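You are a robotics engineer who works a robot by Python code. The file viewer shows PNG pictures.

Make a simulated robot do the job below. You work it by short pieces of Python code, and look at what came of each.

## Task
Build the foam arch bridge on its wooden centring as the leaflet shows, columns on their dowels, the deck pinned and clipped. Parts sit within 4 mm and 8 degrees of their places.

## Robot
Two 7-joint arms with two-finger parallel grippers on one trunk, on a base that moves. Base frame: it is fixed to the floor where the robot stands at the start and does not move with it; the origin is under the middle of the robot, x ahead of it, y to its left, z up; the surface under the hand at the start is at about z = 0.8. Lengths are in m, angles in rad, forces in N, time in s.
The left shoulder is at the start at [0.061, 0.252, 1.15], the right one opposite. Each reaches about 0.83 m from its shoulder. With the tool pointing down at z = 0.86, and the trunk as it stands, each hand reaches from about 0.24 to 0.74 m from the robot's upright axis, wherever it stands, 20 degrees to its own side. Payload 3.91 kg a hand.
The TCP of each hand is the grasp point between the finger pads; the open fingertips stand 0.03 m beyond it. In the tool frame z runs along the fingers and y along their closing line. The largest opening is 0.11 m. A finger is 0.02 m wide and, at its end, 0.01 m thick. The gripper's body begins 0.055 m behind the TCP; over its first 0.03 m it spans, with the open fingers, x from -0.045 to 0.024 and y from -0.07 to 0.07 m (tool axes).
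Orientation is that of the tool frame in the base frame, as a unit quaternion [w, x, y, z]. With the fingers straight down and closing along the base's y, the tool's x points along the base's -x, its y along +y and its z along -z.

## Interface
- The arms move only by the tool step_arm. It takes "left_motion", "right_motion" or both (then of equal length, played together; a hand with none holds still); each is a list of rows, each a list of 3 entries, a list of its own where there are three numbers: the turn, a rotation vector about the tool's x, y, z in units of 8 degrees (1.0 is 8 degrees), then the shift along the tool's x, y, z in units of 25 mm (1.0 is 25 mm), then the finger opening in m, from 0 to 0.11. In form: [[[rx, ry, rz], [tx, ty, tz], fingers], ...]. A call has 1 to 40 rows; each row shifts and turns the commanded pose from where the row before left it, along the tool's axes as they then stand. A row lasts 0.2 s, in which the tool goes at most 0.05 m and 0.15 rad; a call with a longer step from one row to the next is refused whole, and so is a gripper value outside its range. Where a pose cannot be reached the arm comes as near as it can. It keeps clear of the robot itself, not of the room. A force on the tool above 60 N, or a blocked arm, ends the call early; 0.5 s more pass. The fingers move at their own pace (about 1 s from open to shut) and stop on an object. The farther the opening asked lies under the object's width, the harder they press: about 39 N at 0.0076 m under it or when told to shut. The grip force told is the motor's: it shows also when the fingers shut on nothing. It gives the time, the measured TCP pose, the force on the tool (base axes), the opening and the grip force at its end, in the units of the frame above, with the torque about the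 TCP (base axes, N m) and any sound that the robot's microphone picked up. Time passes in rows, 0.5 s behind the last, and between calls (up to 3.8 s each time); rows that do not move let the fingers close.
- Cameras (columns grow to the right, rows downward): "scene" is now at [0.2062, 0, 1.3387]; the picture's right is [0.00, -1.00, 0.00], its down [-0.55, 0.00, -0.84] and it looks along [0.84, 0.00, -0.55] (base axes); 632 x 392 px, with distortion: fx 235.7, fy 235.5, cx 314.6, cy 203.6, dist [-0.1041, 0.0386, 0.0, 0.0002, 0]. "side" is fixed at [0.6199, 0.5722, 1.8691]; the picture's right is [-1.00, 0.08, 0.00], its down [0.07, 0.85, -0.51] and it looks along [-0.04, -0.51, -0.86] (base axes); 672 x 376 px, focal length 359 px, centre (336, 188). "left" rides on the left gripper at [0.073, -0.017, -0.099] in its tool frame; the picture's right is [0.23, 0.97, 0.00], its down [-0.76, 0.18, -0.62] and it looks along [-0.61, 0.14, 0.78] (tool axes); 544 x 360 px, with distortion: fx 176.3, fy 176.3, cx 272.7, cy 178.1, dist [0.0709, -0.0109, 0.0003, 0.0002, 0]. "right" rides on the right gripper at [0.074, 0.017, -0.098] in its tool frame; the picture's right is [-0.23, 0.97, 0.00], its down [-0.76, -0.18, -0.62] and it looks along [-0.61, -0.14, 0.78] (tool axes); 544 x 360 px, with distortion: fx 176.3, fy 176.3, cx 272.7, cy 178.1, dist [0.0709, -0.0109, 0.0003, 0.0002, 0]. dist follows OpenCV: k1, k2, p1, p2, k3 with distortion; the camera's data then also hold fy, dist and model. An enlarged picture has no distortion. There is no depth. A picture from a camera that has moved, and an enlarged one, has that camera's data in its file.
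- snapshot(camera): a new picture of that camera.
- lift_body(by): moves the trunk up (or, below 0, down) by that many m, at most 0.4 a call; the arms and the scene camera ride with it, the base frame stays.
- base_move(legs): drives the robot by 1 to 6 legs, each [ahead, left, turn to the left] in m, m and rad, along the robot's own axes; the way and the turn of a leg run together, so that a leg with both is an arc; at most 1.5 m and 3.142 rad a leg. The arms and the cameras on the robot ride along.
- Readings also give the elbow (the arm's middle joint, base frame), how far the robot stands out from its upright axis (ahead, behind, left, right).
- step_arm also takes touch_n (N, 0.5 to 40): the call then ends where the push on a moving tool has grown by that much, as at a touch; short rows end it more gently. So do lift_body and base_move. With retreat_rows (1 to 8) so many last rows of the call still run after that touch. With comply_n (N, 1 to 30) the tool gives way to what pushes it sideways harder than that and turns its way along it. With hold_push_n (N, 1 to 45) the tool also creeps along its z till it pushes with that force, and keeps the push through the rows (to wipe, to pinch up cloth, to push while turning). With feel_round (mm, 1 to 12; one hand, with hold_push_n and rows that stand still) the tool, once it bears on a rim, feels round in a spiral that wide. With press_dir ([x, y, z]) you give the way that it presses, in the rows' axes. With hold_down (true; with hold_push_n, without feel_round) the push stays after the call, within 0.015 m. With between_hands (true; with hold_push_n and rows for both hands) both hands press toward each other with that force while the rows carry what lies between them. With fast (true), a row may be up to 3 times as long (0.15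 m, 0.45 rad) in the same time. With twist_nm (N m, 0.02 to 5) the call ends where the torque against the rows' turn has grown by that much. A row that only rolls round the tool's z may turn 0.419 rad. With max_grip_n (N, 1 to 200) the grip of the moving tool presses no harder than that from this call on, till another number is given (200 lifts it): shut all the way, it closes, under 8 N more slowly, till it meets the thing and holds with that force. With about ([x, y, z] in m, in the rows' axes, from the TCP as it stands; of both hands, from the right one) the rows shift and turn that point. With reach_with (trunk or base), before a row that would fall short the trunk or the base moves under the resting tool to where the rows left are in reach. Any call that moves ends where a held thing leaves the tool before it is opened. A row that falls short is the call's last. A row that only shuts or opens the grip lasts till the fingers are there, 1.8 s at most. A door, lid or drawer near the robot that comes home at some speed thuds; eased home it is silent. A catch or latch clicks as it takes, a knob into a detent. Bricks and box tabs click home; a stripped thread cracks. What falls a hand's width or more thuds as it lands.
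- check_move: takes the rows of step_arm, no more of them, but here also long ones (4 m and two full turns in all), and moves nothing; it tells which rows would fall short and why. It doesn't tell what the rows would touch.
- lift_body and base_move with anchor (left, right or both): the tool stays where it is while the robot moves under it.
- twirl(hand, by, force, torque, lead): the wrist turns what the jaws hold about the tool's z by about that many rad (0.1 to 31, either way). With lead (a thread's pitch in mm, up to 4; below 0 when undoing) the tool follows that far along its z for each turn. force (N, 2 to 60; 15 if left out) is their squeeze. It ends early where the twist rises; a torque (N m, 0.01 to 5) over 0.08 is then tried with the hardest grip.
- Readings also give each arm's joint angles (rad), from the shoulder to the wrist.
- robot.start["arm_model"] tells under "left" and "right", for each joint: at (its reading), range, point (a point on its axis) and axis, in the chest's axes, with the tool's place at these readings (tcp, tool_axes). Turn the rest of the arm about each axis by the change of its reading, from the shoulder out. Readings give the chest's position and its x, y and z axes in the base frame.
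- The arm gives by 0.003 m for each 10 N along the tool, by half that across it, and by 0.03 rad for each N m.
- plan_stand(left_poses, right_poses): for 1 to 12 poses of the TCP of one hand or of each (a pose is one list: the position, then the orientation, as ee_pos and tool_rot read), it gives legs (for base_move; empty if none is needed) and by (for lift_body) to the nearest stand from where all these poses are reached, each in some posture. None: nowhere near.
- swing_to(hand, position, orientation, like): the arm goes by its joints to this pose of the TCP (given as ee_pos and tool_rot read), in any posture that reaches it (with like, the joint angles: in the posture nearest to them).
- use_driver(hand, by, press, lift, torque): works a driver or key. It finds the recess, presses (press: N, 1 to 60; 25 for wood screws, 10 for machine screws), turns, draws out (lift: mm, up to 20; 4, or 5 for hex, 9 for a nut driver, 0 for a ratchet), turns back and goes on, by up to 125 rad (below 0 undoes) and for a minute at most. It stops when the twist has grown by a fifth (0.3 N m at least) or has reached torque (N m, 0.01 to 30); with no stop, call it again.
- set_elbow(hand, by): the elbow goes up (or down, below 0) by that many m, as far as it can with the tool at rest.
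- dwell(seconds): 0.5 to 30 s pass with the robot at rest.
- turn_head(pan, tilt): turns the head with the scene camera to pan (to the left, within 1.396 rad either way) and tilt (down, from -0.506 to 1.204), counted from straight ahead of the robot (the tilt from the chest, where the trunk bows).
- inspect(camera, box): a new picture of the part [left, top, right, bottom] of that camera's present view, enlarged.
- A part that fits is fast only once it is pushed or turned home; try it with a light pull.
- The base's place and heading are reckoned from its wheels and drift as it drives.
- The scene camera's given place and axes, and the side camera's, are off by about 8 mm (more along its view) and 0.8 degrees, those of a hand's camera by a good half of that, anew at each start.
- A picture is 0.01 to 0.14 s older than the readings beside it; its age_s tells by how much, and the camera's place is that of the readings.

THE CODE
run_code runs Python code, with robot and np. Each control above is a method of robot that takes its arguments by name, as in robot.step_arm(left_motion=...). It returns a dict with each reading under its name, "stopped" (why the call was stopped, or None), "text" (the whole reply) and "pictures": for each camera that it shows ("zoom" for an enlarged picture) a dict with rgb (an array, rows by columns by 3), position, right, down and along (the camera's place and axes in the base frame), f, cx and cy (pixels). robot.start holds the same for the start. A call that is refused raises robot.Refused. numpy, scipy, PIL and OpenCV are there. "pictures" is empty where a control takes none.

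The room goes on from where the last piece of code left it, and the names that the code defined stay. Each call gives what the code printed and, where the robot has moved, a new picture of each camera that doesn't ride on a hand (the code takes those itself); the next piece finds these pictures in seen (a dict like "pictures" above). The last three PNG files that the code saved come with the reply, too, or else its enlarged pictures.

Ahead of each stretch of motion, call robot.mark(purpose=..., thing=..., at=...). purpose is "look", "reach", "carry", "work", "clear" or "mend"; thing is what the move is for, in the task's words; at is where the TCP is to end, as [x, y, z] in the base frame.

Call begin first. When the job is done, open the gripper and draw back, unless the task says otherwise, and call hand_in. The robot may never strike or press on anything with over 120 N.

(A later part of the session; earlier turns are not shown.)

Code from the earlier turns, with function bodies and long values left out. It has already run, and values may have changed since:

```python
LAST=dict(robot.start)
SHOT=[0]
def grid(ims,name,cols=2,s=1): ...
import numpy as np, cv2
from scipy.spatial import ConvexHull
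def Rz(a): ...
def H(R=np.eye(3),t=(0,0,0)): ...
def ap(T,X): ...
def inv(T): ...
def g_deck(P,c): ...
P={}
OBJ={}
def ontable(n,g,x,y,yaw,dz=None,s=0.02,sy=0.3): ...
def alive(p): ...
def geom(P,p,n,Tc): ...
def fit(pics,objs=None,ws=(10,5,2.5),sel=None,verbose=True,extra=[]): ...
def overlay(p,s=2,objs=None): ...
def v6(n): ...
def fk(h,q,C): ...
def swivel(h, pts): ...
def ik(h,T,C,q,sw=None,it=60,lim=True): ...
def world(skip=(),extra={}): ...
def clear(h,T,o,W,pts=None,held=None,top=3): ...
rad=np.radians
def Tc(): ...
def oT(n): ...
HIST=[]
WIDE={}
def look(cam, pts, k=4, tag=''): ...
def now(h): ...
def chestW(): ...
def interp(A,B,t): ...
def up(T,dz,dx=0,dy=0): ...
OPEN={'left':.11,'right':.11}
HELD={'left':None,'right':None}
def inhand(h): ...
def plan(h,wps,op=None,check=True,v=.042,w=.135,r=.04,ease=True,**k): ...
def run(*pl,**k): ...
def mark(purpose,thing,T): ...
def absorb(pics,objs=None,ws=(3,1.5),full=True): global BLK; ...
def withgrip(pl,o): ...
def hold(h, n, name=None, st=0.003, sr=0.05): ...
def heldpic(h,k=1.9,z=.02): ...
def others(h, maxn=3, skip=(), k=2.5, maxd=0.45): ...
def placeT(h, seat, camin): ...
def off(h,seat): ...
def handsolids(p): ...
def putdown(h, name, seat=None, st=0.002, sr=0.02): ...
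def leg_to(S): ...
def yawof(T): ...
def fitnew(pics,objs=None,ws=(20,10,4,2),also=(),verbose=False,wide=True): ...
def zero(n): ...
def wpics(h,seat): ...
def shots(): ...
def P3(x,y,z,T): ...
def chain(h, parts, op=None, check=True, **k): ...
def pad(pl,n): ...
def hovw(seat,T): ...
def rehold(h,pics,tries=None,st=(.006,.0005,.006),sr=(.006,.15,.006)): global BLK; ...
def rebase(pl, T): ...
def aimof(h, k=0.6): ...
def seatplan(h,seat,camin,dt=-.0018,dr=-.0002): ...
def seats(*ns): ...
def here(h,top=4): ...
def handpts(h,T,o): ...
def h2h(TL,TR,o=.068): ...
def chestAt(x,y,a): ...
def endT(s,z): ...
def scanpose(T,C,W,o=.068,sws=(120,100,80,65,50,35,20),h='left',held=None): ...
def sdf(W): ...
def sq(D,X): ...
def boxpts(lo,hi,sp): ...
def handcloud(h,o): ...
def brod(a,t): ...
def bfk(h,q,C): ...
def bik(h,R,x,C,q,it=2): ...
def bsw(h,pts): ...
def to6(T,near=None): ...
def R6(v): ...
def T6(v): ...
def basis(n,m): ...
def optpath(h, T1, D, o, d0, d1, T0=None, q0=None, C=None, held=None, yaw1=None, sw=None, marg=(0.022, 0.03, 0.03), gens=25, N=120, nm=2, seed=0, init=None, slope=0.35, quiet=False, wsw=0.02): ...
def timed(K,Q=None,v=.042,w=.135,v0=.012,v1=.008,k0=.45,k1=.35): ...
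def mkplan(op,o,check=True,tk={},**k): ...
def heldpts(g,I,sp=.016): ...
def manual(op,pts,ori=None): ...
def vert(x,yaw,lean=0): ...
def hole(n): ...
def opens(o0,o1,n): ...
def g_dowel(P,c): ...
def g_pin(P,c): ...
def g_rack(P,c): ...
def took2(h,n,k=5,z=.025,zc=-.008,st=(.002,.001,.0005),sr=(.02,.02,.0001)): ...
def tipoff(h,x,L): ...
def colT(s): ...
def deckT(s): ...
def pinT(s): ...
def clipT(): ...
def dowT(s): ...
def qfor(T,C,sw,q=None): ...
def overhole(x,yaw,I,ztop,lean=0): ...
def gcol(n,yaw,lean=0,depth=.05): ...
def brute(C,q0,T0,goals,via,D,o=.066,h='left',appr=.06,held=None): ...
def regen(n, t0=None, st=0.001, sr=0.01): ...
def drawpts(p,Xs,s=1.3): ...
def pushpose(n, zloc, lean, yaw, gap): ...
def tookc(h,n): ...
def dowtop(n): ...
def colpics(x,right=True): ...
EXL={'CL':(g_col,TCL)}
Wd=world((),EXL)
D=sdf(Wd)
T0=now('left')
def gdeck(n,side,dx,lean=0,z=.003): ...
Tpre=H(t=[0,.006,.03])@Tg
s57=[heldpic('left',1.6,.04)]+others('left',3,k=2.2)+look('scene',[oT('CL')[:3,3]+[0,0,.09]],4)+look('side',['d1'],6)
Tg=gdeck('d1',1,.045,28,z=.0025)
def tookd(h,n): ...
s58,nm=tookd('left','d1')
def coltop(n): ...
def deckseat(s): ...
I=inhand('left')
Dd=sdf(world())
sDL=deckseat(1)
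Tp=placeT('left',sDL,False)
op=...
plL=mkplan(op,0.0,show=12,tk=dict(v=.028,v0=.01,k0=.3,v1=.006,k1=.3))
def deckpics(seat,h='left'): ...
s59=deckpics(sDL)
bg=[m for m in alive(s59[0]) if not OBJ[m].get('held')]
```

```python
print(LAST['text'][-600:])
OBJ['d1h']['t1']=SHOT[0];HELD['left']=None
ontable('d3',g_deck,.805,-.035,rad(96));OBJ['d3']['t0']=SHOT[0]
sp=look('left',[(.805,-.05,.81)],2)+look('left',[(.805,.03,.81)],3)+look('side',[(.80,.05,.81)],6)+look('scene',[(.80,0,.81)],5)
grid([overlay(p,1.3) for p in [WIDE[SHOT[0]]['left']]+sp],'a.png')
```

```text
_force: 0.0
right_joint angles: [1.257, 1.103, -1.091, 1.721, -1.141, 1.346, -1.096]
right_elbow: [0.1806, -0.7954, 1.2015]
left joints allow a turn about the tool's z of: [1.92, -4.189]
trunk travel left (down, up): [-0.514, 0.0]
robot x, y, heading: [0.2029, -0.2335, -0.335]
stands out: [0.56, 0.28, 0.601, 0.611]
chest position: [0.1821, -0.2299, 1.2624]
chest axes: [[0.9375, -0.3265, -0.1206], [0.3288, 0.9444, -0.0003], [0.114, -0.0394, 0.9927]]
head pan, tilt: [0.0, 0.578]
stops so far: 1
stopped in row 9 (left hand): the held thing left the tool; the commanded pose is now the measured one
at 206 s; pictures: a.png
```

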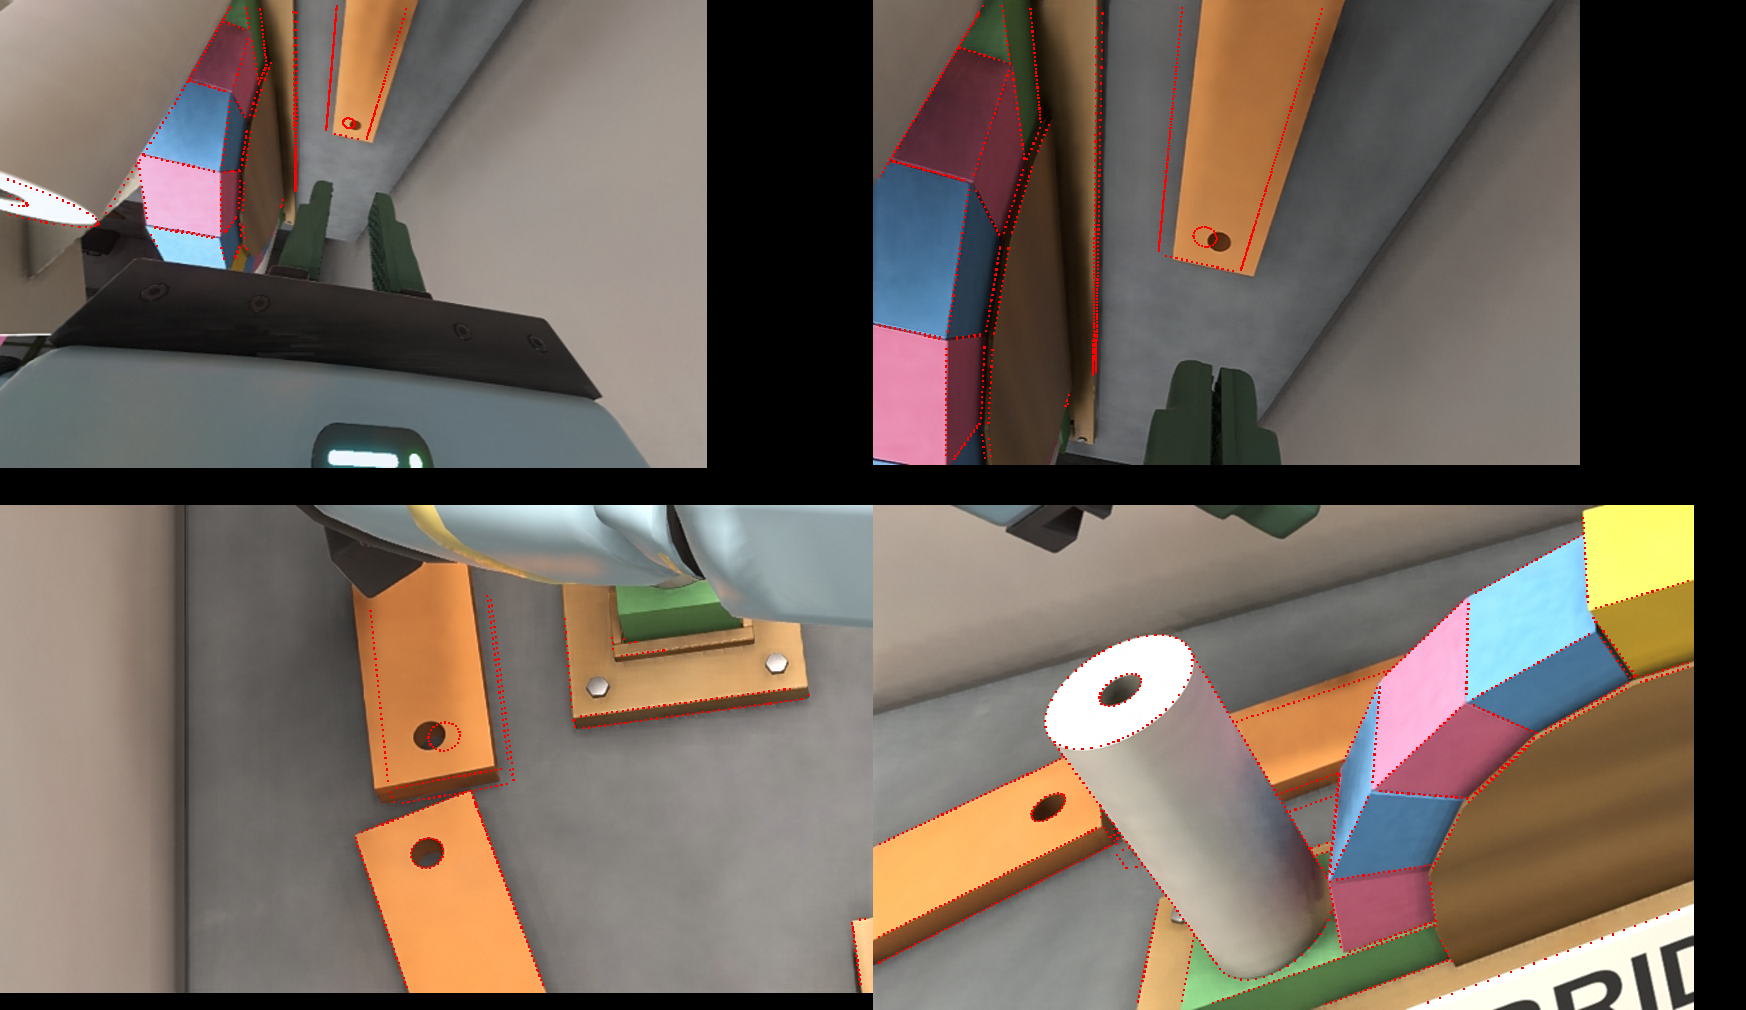

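```python
P['d3.x']=.811
fit(sp,['d3'],ws=(16,8,4,2),sel=lambda k:k.startswith('d3.'));print(np.round(oT('d3')[:3,3],4),yawof(oT('d3')),np.round(ap(inv(Tc()),oT('d3')[:3,3]),4))
fitnew(sp,ws=(3,2),also=('d3',),wide=False)
Wd=world();C=chestW();q0=np.array(LAST['left_joint angles']);print(np.round(q0,2))
for dx,lean in((0,0),(0,5),(0,10),(0,15),(0,20),(0,-10)):
    T=gdeck('d3',1,dx,lean,z=.0015);q,_=ik('left',interp(now('left'),T,.5),C,q0);q,_=ik('left',T,C,q);F,pts,_=fk('left',q,C)
    print(dx,lean,'natural sw %.0f'%np.degrees(swivel('left',pts)),[x for x in clear('left',T,.064,Wd,pts,top=30) if x[2] not in('table','d3')][:3]);print('      ',scanpose(T,C,Wd,sws=(70,60,50,40,30)))
print([(h_['t'],h_['left_ft_force'][2]) for h_ in HIST[-16:]])
```

```text
n 363 par 3 med 0.279 <1px 0.868
n 364 par 3 med 0.195 <1px 0.896
n 362 par 3 med 0.115 <1px 0.917
n 362 par 3 med 0.1 <1px 0.992
[ 0.8122 -0.0359  0.802 ] 96.69610871060509 [ 0.1642 -0.1146  0.    ]
fit 1907 med 0.14 {'leaf': (23, 0.28), 'CL': (216, 0.12), 'd3': (363, 0.08), 'rack': (22, 0.29), 'aL': (109, 0.08), 'K': (38, 0.16), 'L1': (96, 0.21), 'cent': (415, 0.27), 'L4': (79, 0.13), 'L2': (138, 0.36), 'd2': (284, 0.11), 'L3': (124, 0.15)}
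[ 1.68  1.08 -1.88  1.39  2.06 -0.96 -1.04]
0 0 natural sw 60 [(10, 'fore', 'CL'), (18, 'tip-1', 'cent'), (29, 'body', 'L1')]
         4 CL    -0.8| 10 CL    -0.8| 15 CL    -0.8| 20 CL   J3   | 24 CL   J3    [(1, 'tip-1', 'table'), (9, 'tip1', 'd3')]
0 5 natural sw 61 [(14, 'fore', 'CL'), (18, 'tip-1', 'cent'), (29, 'body', 'L1')]
        10 CL    -0.8| 15 CL    -0.8| 19 CL    -0.9| 23 CL   J3   | 25 CL   J3    [(1, 'tip-1', 'table'), (9, 'tip-1', 'd3')]
0 10 natural sw 62 [(18, 'tip-1', 'cent'), (19, 'fore', 'CL'), (29, 'body', 'L1')]
        16 CL    -0.9| 20 CL    -0.9| 24 CL    -1.0| 26 CL   J3   | 27 CL   J3    [(1, 'tip-1', 'table'), (9, 'tip-1', 'd3')]
0 15 natural sw 64 [(18, 'tip-1', 'cent'), (25, 'fore', 'CL'), (30, 'body', 'CL')]
        23 CL    -1.0| 27 CL    -1.0| 29 CL    -1.1| 30 CL   J3   | 31 CL   J3    [(2, 'tip-1', 'table'), (9, 'tip1', 'd3')]
0 20 natural sw 65 [(18, 'tip-1', 'cent'), (30, 'body', 'CL'), (32, 'fore', 'CL')]
        31 CL    -1.1| 33 CL    -1.2| 35 CL    -1.3| 36 CL   J3   | 36 CL   J3    [(1, 'tip-1', 'table'), (9, 'tip1', 'd3')]
0 -10 natural sw 57 [(8, 'fore', 'CL'), (18, 'tip-1', 'cent'), (28, 'body', 'cent')]
        -1 CL    -0.7|  6 CL    -0.7| 12 CL    -0.7| 18 CL   J3   | 22 CL   J3    [(1, 'tip-1', 'table'), (9, 'tip-1', 'd3')]
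[(148.2, 0.4), (151.5, 3.2), (154.8, 0.0), (162.3, 1.0), (168.6, -1.0), (170.4, -0.6), (172.7, -0.7), (175.0, 0.8), (184.6, -1.0), (188.7, -0.5), (190.0, -0.8), (192.9, 0.8), (195.4, 0.5), (200.0, 0.9), (202.6, 0.5), (204.8, -0.4)]
at 206 s; pictures: none, as the robot has not moved
```

```python
absorb(sp+s59[:1],ws=(1.5,))
Tg=gdeck('d3',1,-.0006,6,z=.001);Tpre=up(Tg,.028);D=sdf(world())
plL=plan('left',[up(Tpre,.04,.004,.004),Tpre],v=.022,w=.1,r=.02,op=.068,held=None,show=10)
mark('mend','first orange deck plank',Tg)
r=run(plL)
s60=[heldpic('left',1.5,.05)]+others('left',3,k=2.2)+look('scene',[oT('CL')[:3,3]+[0,0,.15]],4)+look('side',['d3'],6)
fitnew(s60,ws=(10,5,2));print(np.round(v6('sh%dleft'%SHOT[0])*1000,1));print(here('left'));print(np.round((now('left')[:3,3]-Tpre[:3,3])*1000,1))
grid([overlay(p,1.2) for p in s60],'a.png')
```

```text
n 175214 par 1200 med 0.167 <1px 0.963
left 8 rows; ik err 0.0000, limit margin 0.50 (J3 row 6), max dq 0.07, swivel [74, 72, 69, 67, 65, 64, 63, 63] 63 q [ 1.57  0.81 -2.07  1.19  1.81 -0.92 -0.81]
    tip/d3 16@7, tip/cent 24@7, tip/table 29@7, body/CL 30@7, body/L2 31@7, body/wall 34@4, body/L1 36@7, fore/CL 37@7, fin/L1 38@7, fin/CL 40@0
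    every row is in reach
left t 208.2 at [ 0.8109 -0.0311  0.8631] F [0.1, -0.1, -0.4] M [-0.01, 0.01, 0.0] open 0.0678 grip 0.0 q [ 1.57  0.81 -2.08  1.19  1.82 -0.91 -0.82] sw 63
["left joints allow a turn about the tool's z of: [2.094, -3.84]", 'stops so far: 1']
   off aim (tool mm, deg) [ 2.2 -0.8 -1.4] [-0.16 -0.18  0.42]
fit 2568 med 0.15 {'leaf': (19, 0.15), 'CL': (261, 0.17), 'd3': (650, 0.09), 'aL': (471, 0.17), 'K': (27, 0.18), 'L1': (196, 0.28), 'cent': (535, 0.23), 'L4': (56, 0.07), 'L2': (90, 0.26), 'd2': (194, 0.16), 'L3': (69, 0.15)}
[ 0.   0.   0.9 -1.   0.8 -0.6]
[(37, 'fore2', 'CL'), (41, 'wrist', 'CL'), (45, 'wrist', 'wall'), (48, 'fore2', 'wall')]
[-1.   2.2  0.3]
at 208 s; pictures: scene, side, a.png
```

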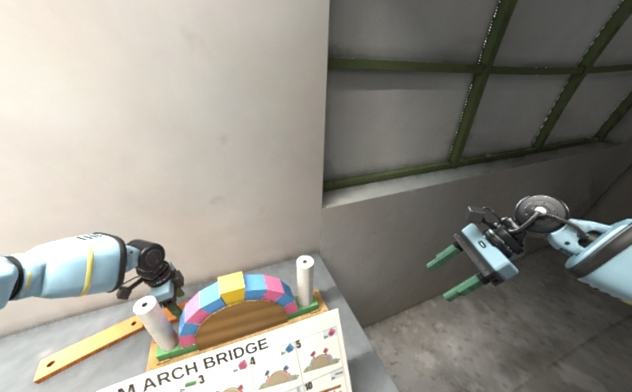

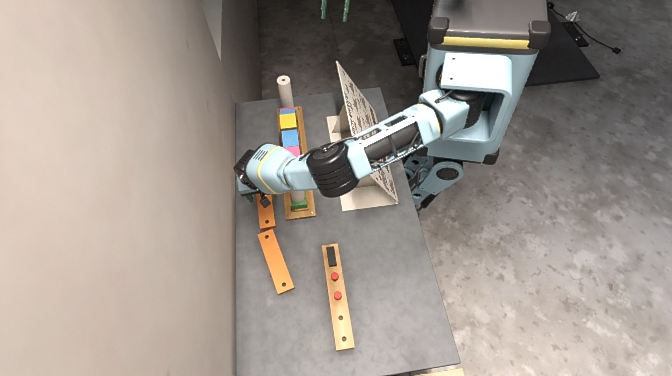

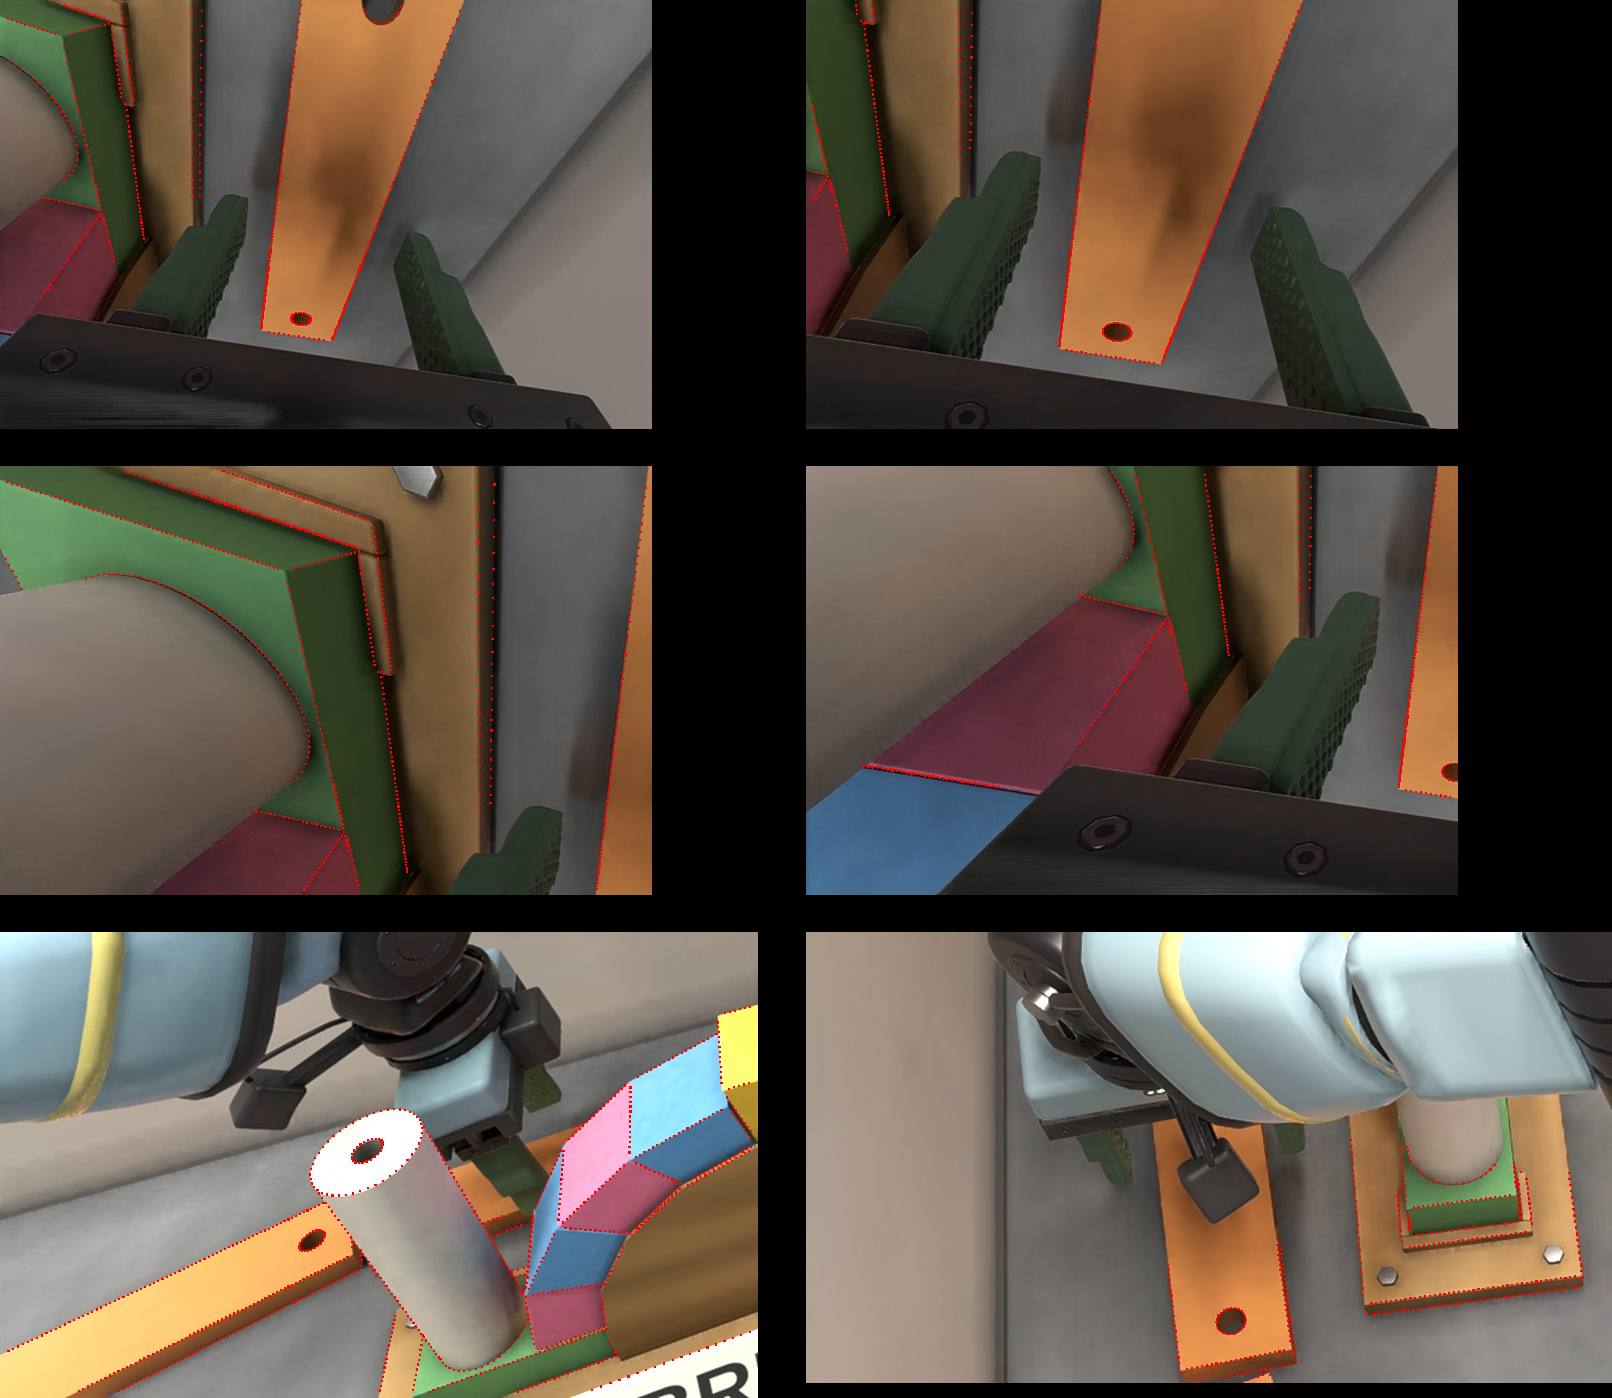

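```python
absorb(s60,ws=(1.5,))
Tg=gdeck('d3',1,.0002,6,z=.001)
plL=plan('left',[up(Tg,.012),Tg],v=.007,r=.004,op=.066,held=None,show=6)
r=run(withgrip(plL,0.0),max_grip_n=200)
s61,nm=tookd('left','d3');print(here('left'))
I=inhand('left');print('fingertip middle in plank',np.round(ap(inv(I),[0,0,.03])*1000,1))
assert abs(ap(inv(I),[0,0,.024])[0])<.004 and LAST['left_opening']>.045
plL=plan('left',[up(now('left'),.025,.002)],v=.008,check=False)
r=run(plL)
s62=[WIDE[SHOT[0]]['left'],heldpic('left',1.5,.03)]+others('left',1,k=2.2)+look('side',[oT(nm)[:3,3]+[0,.06,0]],6)
bg=[m for m in alive(s62[0]) if not OBJ[m].get('held')];fitnew(s62,bg,ws=(8,4,2))
grid([overlay(p,1.2) for p in s62],'b.png')
```

```text
n 177770 par 1212 med 0.167 <1px 0.964
left 6 rows; ik err 0.0000, limit margin 0.49 (J3 row 0), max dq 0.02, swivel [62, 62, 61, 61, 61, 61] 61 q [ 1.49  0.76 -2.07  1.1   1.84 -0.88 -0.86]
    tip/table 1@5, tip/d3 8@2, fore/CL 15@5, tip/cent 17@2, body/CL 29@0, body/L1 29@3
    every row is in reach
left t 210.7 at [ 0.8125 -0.0331  0.8356] F [-0.5, -0.5, -0.4] M [-0.01, 0.02, 0.03] open 0.0485 grip 39.2 q [ 1.49  0.76 -2.05  1.1   1.84 -0.89 -0.86] sw 62
["left joints allow a turn about the tool's z of: [2.094, -4.014]", 'stops so far: 1']
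   off aim (tool mm, deg) [-0.7  0.7 -1.6] [ 0.3   0.06 -0.14]
fit 800 med 0.24 {'CL': (75, 0.15), 'aL': (279, 0.19), 'L1': (123, 0.2), 'cent': (313, 0.32), 'L2': (10, 0.22)}
n 330 par 6 med 0.088 <1px 0.997
n 380 par 6 med 0.114 <1px 0.966
n 381 par 6 med 0.089 <1px 0.963
n 381 par 6 med 0.085 <1px 0.961
moved by grip [ 0.1 -1.   0.1  1.5 -2.   1.1] shot [-0.6  0.4  0.4 -1.1  0.7  0.6]
[[ 0.9945  0.0006 -0.1048  0.0013]
 [ 0.0003 -1.     -0.0027  0.    ]
 [-0.1048  0.0027 -0.9945  0.0331]
 [ 0.      0.      0.      1.    ]]
[(16, 'fore', 'CL'), (37, 'wrist', 'CL'), (41, 'wrist', 'wall'), (44, 'fore2', 'wall')]
fingertip middle in plank [-1.   0.   3.2]
left t 212.0 at [ 0.8137 -0.0335  0.8581] F [0.2, -0.3, 0.2] M [-0.02, -0.03, 0.02] open 0.0485 grip 39.2 q [ 1.57  0.79 -2.09  1.16  1.85 -0.92 -0.83] sw 62
["left joints allow a turn about the tool's z of: [2.094, -3.84]", 'stops so far: 1']
   off aim (tool mm, deg) [ 0.6 -1.2  2. ] [ 0.03 -0.05 -0.08]
fit 1174 med 0.19 {'CL': (113, 0.21), 'aL': (329, 0.18), 'L1': (129, 0.23), 'cent': (494, 0.22), 'L2': (13, 0.12), 'd2': (96, 0.06)}
at 212 s; pictures: scene, side, a.png, b.png
```

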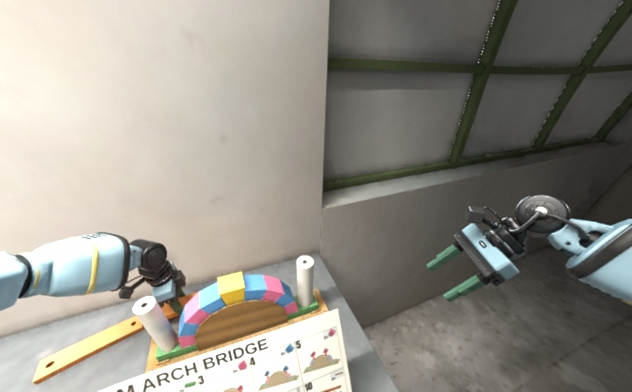

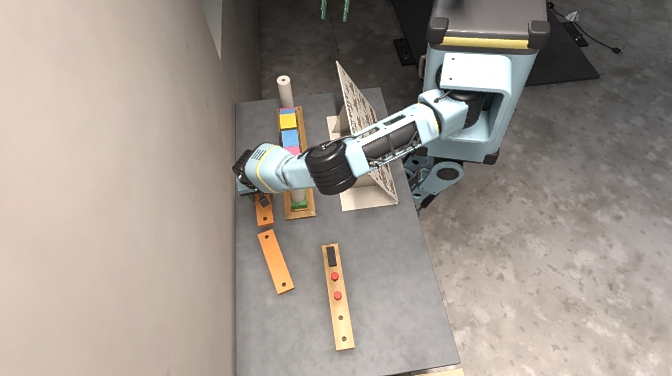

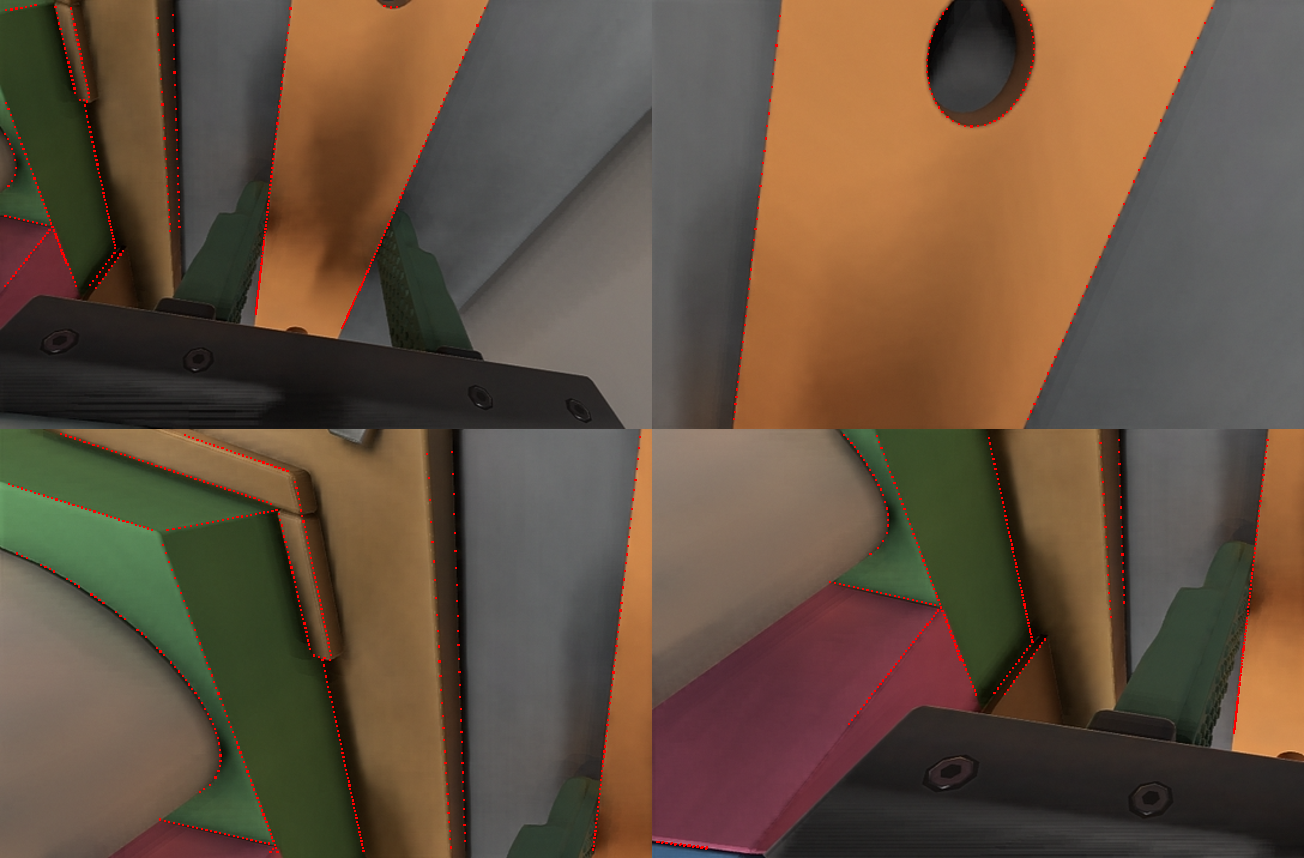

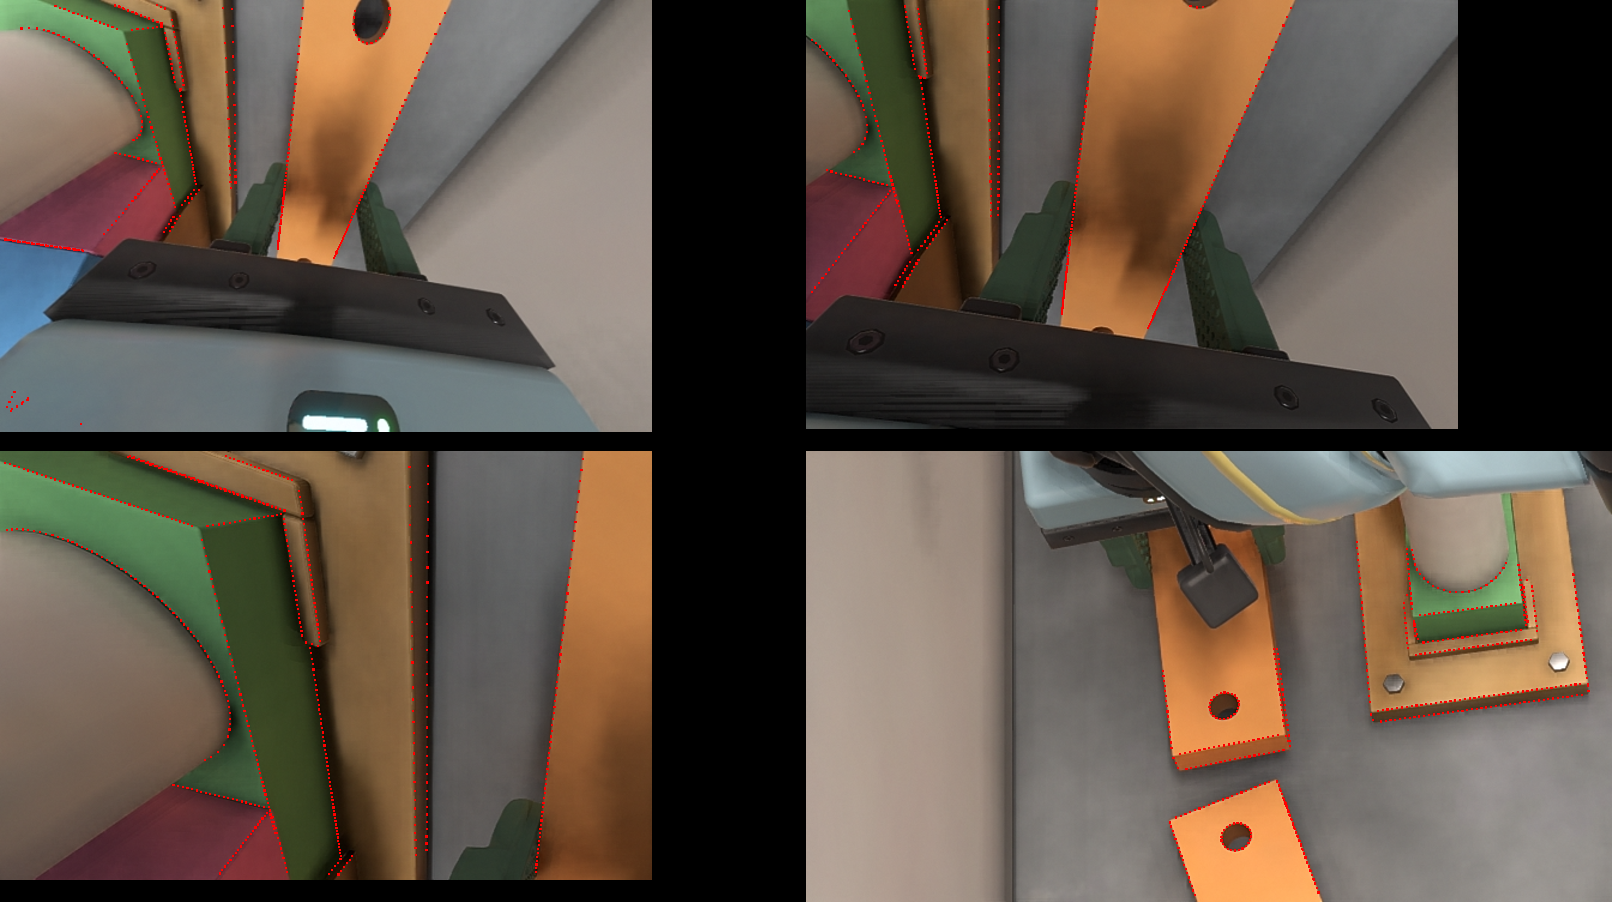

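```python
absorb(s61+s62[1:],ws=(1.5,))
I=inhand('left');Dd=sdf(world());sDL=deckseat(1);Tp=placeT('left',sDL,False)
op=optpath('left',up(Tp,.02),Dd,.05,[0.002,0,.04],[0,0,.016],held=heldpts(g_deck,I),gens=30,marg=(.038,.03,.035),nm=2,slope=.3);print(np.round(op['K'],3))
plL=mkplan(op,0.0,show=12,tk=dict(v=.026,v0=.01,k0=.25,v1=.005,k1=.25))
assert op['info']['pen']<3
mark('carry','first orange deck plank',Tp)
r=run(plL)
s63=deckpics(sDL);bg=[m for m in alive(s63[0]) if not OBJ[m].get('held')]
fitnew(s63,bg,ws=(10,5,2));print(np.round(v6('sh%dleft'%SHOT[0])*1000,1));off('left',sDL)
grid([overlay(p,1.2) for p in s63],'a.png')
```

```text
n 180187 par 1230 med 0.167 <1px 0.964
cost 10.0 {'pen': 0.0, 'rows': 8.13, 'len': 0.33, 'turn': 0.06, 'sw': 73.94, 'mg': 0.47, 'arm': 33.69, 'armend': 150.78, 'body': 30.23} q [ 2.06  0.98 -2.08  1.89  1.75 -1.23 -0.34]
[[ 0.814 -0.034  0.858  1.69   0.104  0.005]
 [ 0.816 -0.034  0.885  1.69   0.104  0.005]
 [ 0.817 -0.034  0.911  1.69   0.104  0.005]
 [ 0.81  -0.056  1.01   1.663  0.108  0.006]
 [ 0.77  -0.081  1.087  1.648  0.11   0.003]
 [ 0.701 -0.102  1.083  1.627  0.105  0.004]
 [ 0.701 -0.102  1.072  1.627  0.105  0.004]
 [ 0.701 -0.102  1.062  1.627  0.105  0.004]]
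left 18 rows; ik err 0.0000, limit margin 0.47 (J3 row 2), max dq 0.08, swivel [62, 65, 69, 72, 74, 74] 73 q [ 2.06  0.98 -2.08  1.89  1.75 -1.23 -0.34]
    held/d2 13@0, held/CL 20@17, held/K 20@17, held/table 29@0, tip/table 31@0, body/CL 32@4, held/L4 32@17, held/R4 32@17, body/wall 33@1, body/L2 34@0, tip/cent 35@0, held/cent 37@0
    every row is in reach
left t 215.8 at [ 0.7    -0.1033  1.0638] F [-0.1, 0.5, 0.1] M [-0.01, 0.0, 0.01] open 0.0485 grip 39.0 q [ 2.06  0.98 -2.07  1.89  1.75 -1.24 -0.34] sw 74
["left joints allow a turn about the tool's z of: [2.618, -3.316]", 'stops so far: 1']
   off aim (tool mm, deg) [-1.7 -1.  -2. ] [-0.07  0.18 -0.04]
fit 1142 med 0.25 {'CL': (94, 0.08), 'R4': (68, 0.16), 'R3': (70, 0.24), 'aL': (3, 0.29), 'K': (76, 0.16), 'L1': (15, 0.33), 'cent': (323, 0.38), 'L4': (97, 0.16), 'L2': (107, 0.42), 'd2': (110, 0.14), 'R2': (25, 0.31), 'L3': (154, 0.33)}
[-0.  -0.1 -0.   0.1  0.  -0.1]
part vs seat: mm [-1.38  1.1  22.22] deg [-0.06 -0.18  0.05]
at 216 s; pictures: scene, side, a.png
```

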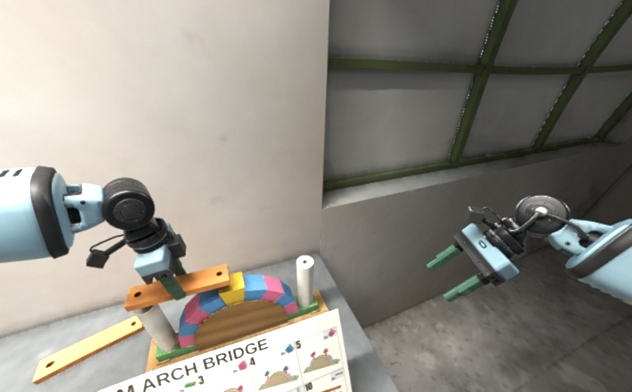

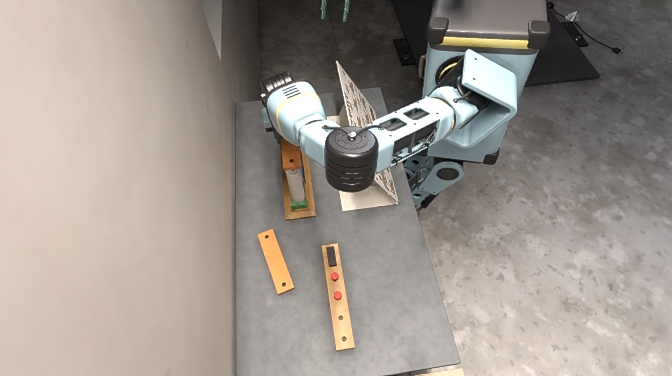

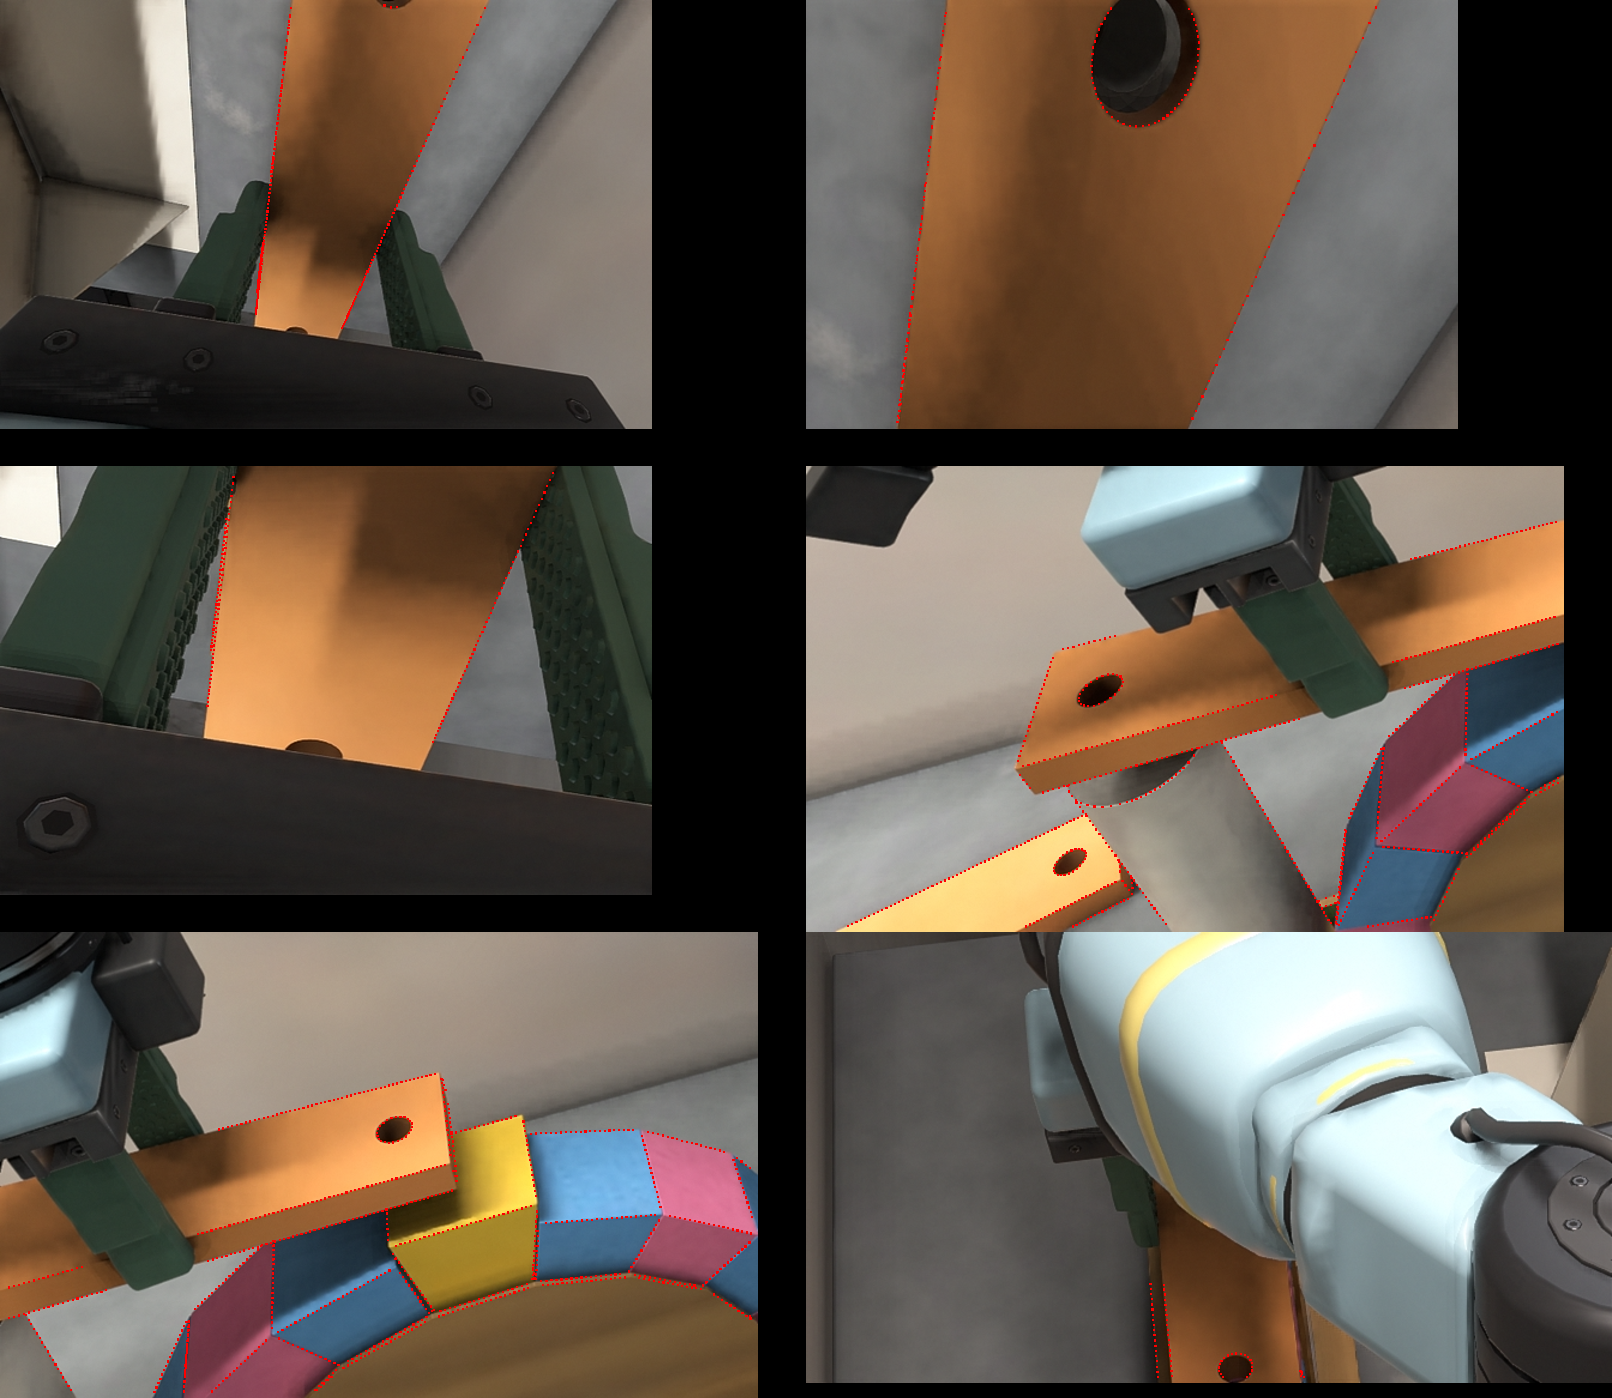

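```python
_g_deck0=g_deck;_dS={}
def g_deck2(P,c):
    g=_g_deck0(P,c);g.circ(P['dx1'],0,0,P['dr1']);g.circ(P['dx2'],0,0,P['dr2'])
    if not _dS:
        L=.102;w=.025;h=.0154;S=[[(x,y,z) for x in(-.063,.063) for y in(-w,w) for z in(0,h)]];e=L-.0825
        bd=[(e,0),(e,w/2),(e,w),(e/2,w),(0,w),(-e/2,w),(-e,w),(-e,w/2),(-e,0),(-e,-w/2),(-e,-w),(-e/2,-w),(0,-w),(e/2,-w),(e,-w),(e,-w/2)]
        for cx in(.0825,-.0825):
            for i in range(16):
                o=[np.array(bd[i]),np.array(bd[(i+1)%16])];pts=o+[v/np.linalg.norm(v)*.0064 for v in o]
                S.append([(cx+x,y,z) for x,y in pts for z in(0,h)])
        _dS['S']=S
    g.S2=_dS['S'];return g
for n,o in OBJ.items():
    if o['g'] is g_deck and o['t1']>1e8: o['g']=g_deck2
def hulls(p,Tc):
    E=[]
    for n in alive(p):
        T,g=geom(P,p,n,Tc)
        if hasattr(g,'S2'):
            E+=[(ConvexHull(ap(T,s)).equations,-1e-5) for s in []]
            for s in g.S2:
                eq=ConvexHull(np.array(s)).equations;s=np.array(s)
                # shrink only the faces that lie on the outside or on the hole
                outer=(np.abs(eq[:,2])>.99)|((np.abs(eq[:,1])>.99)&(np.abs(eq[:,3]+.025)<1e-4))|((np.abs(eq[:,0])>.99)&(np.abs(eq[:,3]+.102)<1e-4))|(np.abs(np.abs(eq[:,0]*np.sign(s[:,0].mean())*.0825+eq[:,3])-.0062)<.0004)
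                eq=eq.copy();eq[:,3]+=np.where(outer,.00025,-.00002);N_=eq[:,:3]@T[:3,:3].T
                E.append((np.c_[N_,eq[:,3]-N_@T[:3,3]],0))
        else: E+=[(ConvexHull(ap(T,s)).equations,0.00025) for s in g.S]
    E+=[(ConvexHull(s).equations,0) for s in handsolids(p)]
    return E
s63+=look('left',[ap(sDL,[.0825,0,.03])],6)
fitnew(s63,ws=(8,4,2),wide=False);print(np.round(v6('sh%dleft'%SHOT[0])*1000,1));off('left',sDL)
grid([overlay(p,1.4) for p in [s63[-1],s63[3]]],'a.png')
```

```text
fit 2152 med 0.22 {'CL': (154, 0.2), 'R4': (68, 0.15), 'R3': (70, 0.27), 'aL': (3, 0.29), 'K': (76, 0.16), 'L1': (15, 0.31), 'd3h': (951, 0.18), 'cent': (322, 0.39), 'L4': (97, 0.19), 'L2': (107, 0.45), 'd2': (110, 0.15), 'R2': (25, 0.33), 'L3': (154, 0.33)}
[ 0.5 -0.1 -0.   0.1 -1.  -0.6]
part vs seat: mm [-0.89  1.13 22.2 ] deg [-0.05 -0.12  0.08]
at 216 s; pictures: a.png
```

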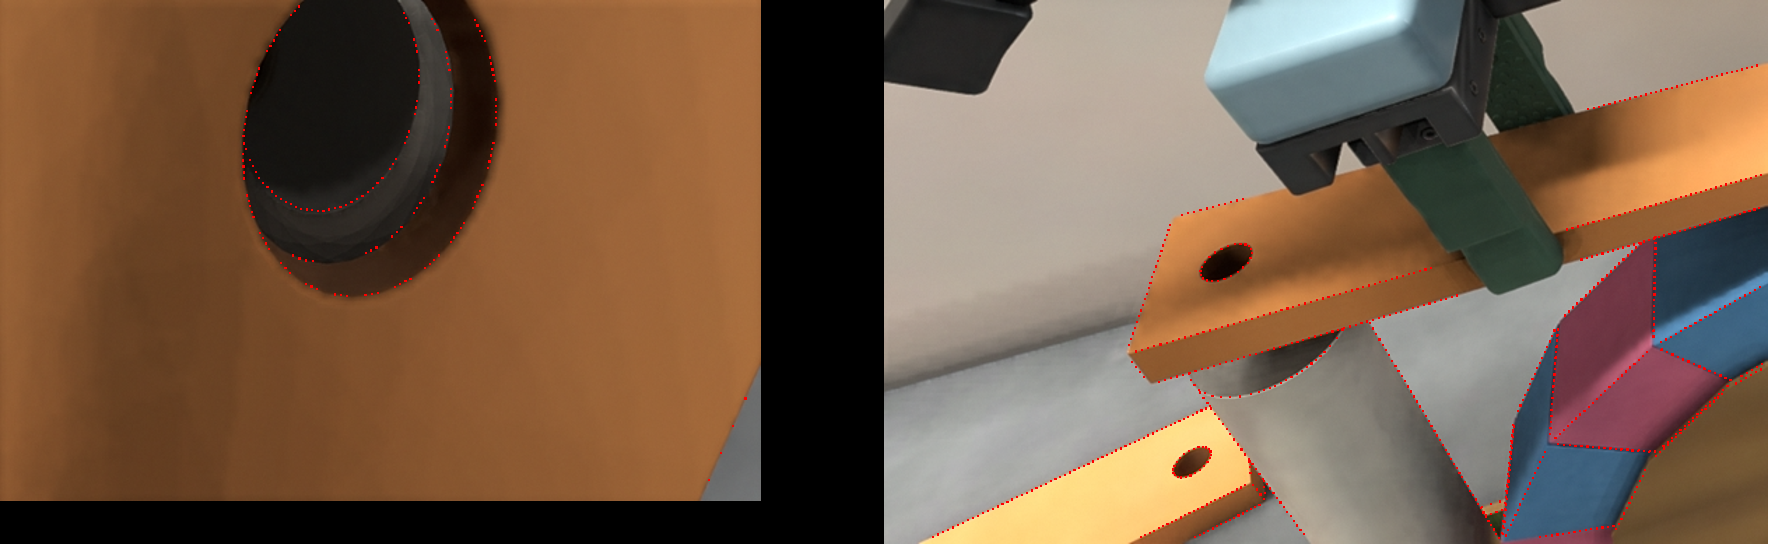

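```python
d=off('left',sDL);Tp=placeT('left',sDL,False)
bias=H(t=sDL[:3,:3]@(d[:3,3]*[.4,.4,0]))
plL=plan('left',[bias@up(Tp,.011),bias@up(Tp,.003)],v=.005,r=.003,check=False)
r=run(plL,touch_n=3)
s64=deckpics(sDL)+look('left',[ap(sDL,[.0825,0,.01])],6)
fitnew(s64,ws=(8,4,2),wide=False);print(np.round(v6('sh%dleft'%SHOT[0])*1000,1));off('left',sDL)
grid([overlay(p,1.2) for p in [s64[-1],s64[3],s64[4],s64[5]]],'a.png')
```

```text
part vs seat: mm [-0.89  1.13 22.2 ] deg [-0.05 -0.12  0.08]
left t 217.3 at [ 0.7007 -0.101   1.0432] F [-0.4, 0.3, 0.2] M [0.02, -0.01, -0.03] open 0.0485 grip 39.4 q [ 2.02  0.98 -2.08  1.89  1.72 -1.2  -0.34] sw 74
["left joints allow a turn about the tool's z of: [2.618, -3.316]", 'stops so far: 1']
   off aim (tool mm, deg) [1.3 0.3 1.3] [-0.1   0.15 -0.04]
fit 1964 med 0.22 {'CL': (116, 0.13), 'R4': (68, 0.15), 'R3': (70, 0.3), 'aL': (3, 0.26), 'K': (71, 0.12), 'L1': (15, 0.31), 'd3h': (889, 0.19), 'cent': (307, 0.37), 'L4': (85, 0.25), 'L2': (101, 0.44), 'd2': (108, 0.15), 'R2': (25, 0.31), 'L3': (106, 0.27)}
[-0.3 -0.  -0.5  0.2 -0.1 -0.6]
part vs seat: mm [0.64 0.17 2.13] deg [-0.08 -0.14  0.08]
at 217 s; pictures: scene, side, a.png
```

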